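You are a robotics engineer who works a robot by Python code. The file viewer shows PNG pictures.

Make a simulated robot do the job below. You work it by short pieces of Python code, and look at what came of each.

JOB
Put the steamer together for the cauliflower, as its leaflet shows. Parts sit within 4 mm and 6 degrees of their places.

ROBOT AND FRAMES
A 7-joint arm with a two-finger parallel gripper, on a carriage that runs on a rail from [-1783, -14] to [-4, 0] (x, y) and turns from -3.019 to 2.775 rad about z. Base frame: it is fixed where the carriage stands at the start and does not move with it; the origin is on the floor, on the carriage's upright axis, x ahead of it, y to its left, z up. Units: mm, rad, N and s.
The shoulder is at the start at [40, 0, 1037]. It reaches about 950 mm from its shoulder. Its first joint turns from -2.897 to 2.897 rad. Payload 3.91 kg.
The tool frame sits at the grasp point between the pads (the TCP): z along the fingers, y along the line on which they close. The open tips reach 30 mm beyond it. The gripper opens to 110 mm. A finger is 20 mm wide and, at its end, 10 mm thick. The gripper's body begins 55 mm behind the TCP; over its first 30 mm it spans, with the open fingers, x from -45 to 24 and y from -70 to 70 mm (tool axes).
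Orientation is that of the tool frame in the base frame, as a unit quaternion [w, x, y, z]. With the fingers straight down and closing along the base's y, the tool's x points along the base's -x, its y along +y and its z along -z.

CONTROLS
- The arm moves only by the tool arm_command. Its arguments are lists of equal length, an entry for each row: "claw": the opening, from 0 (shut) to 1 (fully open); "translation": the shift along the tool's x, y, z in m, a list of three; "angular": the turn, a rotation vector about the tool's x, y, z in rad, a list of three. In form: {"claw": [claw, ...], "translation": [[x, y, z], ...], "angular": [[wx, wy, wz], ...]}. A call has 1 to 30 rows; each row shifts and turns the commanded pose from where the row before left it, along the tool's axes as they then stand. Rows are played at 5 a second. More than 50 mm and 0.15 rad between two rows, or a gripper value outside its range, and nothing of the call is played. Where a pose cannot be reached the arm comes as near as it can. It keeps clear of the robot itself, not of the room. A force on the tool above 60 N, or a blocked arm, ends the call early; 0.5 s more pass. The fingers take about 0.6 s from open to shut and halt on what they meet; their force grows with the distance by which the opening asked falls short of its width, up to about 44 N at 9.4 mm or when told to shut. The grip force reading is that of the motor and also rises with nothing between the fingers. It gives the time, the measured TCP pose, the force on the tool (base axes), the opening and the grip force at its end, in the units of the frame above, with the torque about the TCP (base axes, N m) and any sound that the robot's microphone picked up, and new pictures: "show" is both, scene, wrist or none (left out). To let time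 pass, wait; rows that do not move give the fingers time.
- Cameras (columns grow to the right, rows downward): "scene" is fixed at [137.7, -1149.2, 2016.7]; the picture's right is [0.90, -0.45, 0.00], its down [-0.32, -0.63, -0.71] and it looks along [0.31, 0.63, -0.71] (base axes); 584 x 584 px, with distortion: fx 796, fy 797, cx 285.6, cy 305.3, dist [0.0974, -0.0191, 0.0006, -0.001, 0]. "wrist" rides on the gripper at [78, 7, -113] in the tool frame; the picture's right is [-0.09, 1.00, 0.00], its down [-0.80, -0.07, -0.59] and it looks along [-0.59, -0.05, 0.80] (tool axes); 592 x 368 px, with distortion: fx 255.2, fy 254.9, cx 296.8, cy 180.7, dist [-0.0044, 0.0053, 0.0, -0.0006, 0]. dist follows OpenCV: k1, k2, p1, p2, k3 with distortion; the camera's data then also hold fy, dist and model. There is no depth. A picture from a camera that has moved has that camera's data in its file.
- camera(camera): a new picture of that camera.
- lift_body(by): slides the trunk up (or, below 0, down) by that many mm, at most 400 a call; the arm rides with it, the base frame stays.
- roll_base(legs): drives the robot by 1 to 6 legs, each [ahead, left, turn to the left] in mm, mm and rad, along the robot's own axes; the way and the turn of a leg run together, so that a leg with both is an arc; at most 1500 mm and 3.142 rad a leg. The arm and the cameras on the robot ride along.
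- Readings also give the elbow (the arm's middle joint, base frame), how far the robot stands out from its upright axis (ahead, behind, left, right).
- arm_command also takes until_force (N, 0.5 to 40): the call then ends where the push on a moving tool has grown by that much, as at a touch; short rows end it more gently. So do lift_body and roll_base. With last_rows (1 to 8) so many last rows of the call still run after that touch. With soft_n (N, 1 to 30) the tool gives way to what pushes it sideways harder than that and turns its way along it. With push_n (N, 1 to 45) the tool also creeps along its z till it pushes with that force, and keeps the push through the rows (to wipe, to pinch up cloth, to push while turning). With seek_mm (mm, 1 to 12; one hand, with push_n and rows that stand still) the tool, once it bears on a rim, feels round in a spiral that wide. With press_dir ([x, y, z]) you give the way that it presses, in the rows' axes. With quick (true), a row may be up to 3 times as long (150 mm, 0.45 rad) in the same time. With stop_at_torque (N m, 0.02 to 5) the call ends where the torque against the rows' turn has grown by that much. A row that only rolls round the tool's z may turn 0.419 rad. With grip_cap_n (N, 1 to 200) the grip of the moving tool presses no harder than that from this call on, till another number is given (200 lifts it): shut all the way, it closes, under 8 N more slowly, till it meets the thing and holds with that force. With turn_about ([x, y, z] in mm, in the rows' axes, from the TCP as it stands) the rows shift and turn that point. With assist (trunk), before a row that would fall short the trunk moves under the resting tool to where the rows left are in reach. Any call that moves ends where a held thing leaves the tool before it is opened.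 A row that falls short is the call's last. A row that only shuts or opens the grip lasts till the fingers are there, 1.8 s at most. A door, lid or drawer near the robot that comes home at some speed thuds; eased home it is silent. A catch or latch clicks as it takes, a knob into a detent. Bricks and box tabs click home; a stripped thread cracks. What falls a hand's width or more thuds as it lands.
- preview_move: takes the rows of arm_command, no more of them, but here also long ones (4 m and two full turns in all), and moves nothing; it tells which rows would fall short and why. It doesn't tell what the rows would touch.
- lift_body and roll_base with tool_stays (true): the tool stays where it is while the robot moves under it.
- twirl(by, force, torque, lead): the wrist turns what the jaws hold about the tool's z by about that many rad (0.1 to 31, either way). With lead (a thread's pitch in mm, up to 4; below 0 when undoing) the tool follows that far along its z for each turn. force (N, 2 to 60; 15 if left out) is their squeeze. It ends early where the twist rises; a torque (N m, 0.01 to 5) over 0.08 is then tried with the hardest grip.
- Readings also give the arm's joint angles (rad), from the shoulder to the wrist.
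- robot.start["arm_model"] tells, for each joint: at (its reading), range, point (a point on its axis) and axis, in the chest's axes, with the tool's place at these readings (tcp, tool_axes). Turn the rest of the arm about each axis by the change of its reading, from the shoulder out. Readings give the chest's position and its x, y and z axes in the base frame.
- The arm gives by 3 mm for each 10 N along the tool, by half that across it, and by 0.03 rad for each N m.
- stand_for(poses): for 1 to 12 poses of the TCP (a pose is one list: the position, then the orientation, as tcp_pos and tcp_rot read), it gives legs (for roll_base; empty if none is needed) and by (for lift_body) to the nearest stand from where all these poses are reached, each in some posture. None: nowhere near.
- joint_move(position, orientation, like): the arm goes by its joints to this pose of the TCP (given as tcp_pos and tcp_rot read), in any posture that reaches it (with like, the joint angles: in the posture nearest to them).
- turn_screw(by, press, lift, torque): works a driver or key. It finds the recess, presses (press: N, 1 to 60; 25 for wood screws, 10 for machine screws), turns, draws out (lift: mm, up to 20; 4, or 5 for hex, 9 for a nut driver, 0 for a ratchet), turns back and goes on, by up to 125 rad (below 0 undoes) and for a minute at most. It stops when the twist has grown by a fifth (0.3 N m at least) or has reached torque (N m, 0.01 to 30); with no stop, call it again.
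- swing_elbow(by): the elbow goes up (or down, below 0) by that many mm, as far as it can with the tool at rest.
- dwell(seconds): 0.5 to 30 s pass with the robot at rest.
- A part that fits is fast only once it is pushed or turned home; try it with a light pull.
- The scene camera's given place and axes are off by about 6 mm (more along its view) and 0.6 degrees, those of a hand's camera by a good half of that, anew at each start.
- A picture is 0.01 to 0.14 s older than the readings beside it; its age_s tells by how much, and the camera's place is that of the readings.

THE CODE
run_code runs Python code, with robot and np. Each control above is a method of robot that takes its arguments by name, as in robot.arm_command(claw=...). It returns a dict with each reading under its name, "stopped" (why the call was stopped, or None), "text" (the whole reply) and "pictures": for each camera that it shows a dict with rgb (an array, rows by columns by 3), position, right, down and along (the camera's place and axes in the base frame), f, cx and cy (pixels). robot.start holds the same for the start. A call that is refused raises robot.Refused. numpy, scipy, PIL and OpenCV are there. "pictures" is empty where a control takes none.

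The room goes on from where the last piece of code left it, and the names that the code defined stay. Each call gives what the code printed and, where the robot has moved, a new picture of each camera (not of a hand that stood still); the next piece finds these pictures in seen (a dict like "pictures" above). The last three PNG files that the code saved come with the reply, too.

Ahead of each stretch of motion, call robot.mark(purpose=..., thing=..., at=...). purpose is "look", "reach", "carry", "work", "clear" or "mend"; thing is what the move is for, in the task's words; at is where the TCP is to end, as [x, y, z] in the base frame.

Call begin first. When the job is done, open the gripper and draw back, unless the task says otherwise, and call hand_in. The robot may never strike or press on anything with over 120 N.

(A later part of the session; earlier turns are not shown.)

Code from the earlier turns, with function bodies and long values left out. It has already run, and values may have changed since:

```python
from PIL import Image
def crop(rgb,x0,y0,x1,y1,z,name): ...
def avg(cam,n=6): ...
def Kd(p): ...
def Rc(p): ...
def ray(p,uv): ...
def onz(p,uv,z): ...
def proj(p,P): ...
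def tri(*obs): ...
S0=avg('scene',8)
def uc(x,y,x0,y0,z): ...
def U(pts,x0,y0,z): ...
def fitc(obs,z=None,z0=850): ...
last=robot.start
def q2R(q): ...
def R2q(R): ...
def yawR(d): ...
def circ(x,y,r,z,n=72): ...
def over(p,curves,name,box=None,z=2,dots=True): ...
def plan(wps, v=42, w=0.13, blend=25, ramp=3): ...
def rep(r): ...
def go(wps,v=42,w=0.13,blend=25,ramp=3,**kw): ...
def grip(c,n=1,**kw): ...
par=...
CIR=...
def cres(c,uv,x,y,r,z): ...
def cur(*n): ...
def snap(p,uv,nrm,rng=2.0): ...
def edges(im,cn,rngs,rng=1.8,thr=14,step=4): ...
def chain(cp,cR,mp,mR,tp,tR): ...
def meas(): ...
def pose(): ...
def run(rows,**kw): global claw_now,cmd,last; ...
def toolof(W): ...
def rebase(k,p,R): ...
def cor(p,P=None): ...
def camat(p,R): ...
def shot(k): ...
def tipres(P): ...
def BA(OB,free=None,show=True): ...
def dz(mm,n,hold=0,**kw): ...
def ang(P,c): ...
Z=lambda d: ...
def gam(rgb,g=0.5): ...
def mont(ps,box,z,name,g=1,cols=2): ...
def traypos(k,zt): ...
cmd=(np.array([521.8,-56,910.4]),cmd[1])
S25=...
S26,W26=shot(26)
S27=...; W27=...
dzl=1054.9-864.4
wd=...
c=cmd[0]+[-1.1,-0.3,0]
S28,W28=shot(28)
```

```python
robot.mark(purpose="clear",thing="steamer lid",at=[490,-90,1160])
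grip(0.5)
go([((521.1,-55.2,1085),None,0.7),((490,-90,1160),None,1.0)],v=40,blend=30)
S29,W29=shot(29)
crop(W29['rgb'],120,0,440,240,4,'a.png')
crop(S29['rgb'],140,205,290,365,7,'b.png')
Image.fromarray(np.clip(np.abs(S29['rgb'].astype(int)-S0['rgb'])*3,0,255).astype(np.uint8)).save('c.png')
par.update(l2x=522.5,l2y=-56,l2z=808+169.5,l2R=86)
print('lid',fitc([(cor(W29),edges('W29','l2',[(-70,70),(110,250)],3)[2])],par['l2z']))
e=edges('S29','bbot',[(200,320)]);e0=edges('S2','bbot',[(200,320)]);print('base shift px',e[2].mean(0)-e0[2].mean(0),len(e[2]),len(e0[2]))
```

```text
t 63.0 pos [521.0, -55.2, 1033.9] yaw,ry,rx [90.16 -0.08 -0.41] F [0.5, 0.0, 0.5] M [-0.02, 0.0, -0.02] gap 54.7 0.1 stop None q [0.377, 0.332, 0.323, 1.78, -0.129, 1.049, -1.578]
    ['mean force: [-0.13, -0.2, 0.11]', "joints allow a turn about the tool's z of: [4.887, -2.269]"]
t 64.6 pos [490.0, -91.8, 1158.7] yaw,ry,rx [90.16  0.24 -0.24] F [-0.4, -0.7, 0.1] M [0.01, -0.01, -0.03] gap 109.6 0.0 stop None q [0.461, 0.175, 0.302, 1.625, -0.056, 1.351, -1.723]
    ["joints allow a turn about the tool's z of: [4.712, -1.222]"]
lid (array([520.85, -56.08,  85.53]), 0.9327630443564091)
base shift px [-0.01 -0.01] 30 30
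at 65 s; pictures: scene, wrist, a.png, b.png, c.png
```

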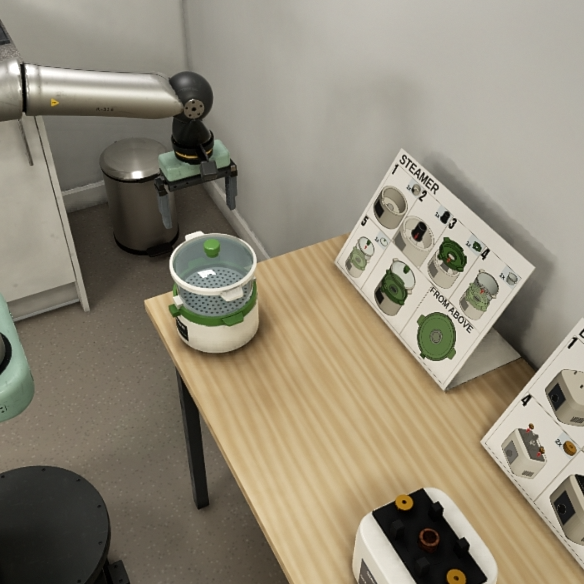

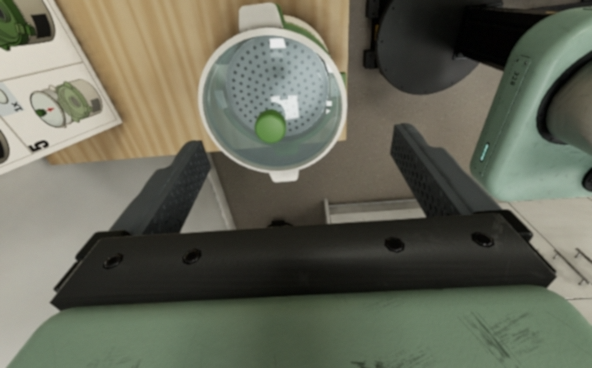

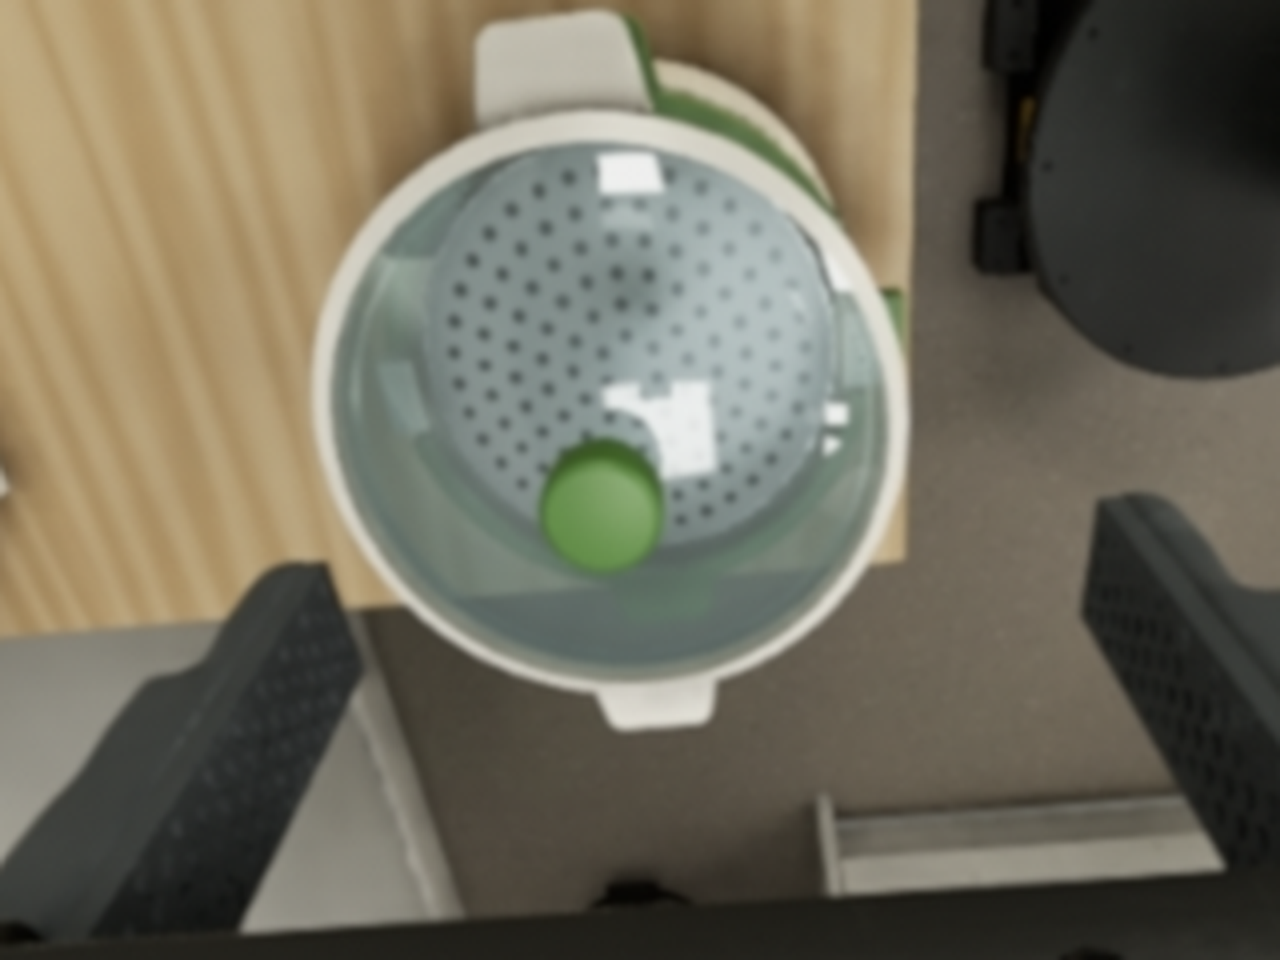

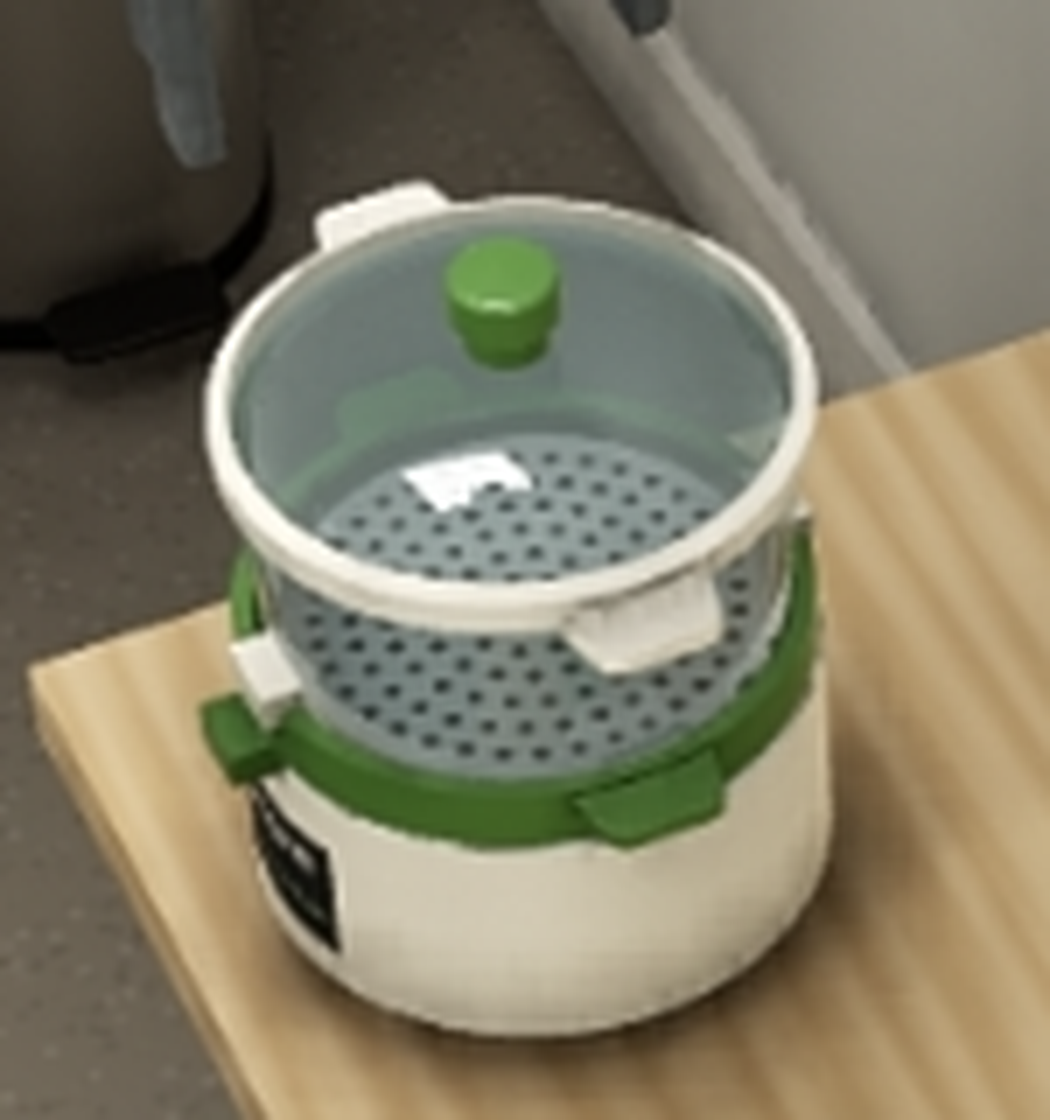

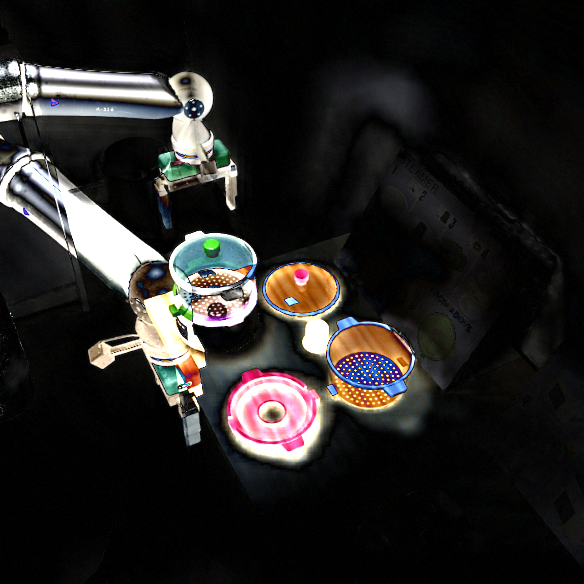

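Request:
hand_in()

```text
Handed in.
```

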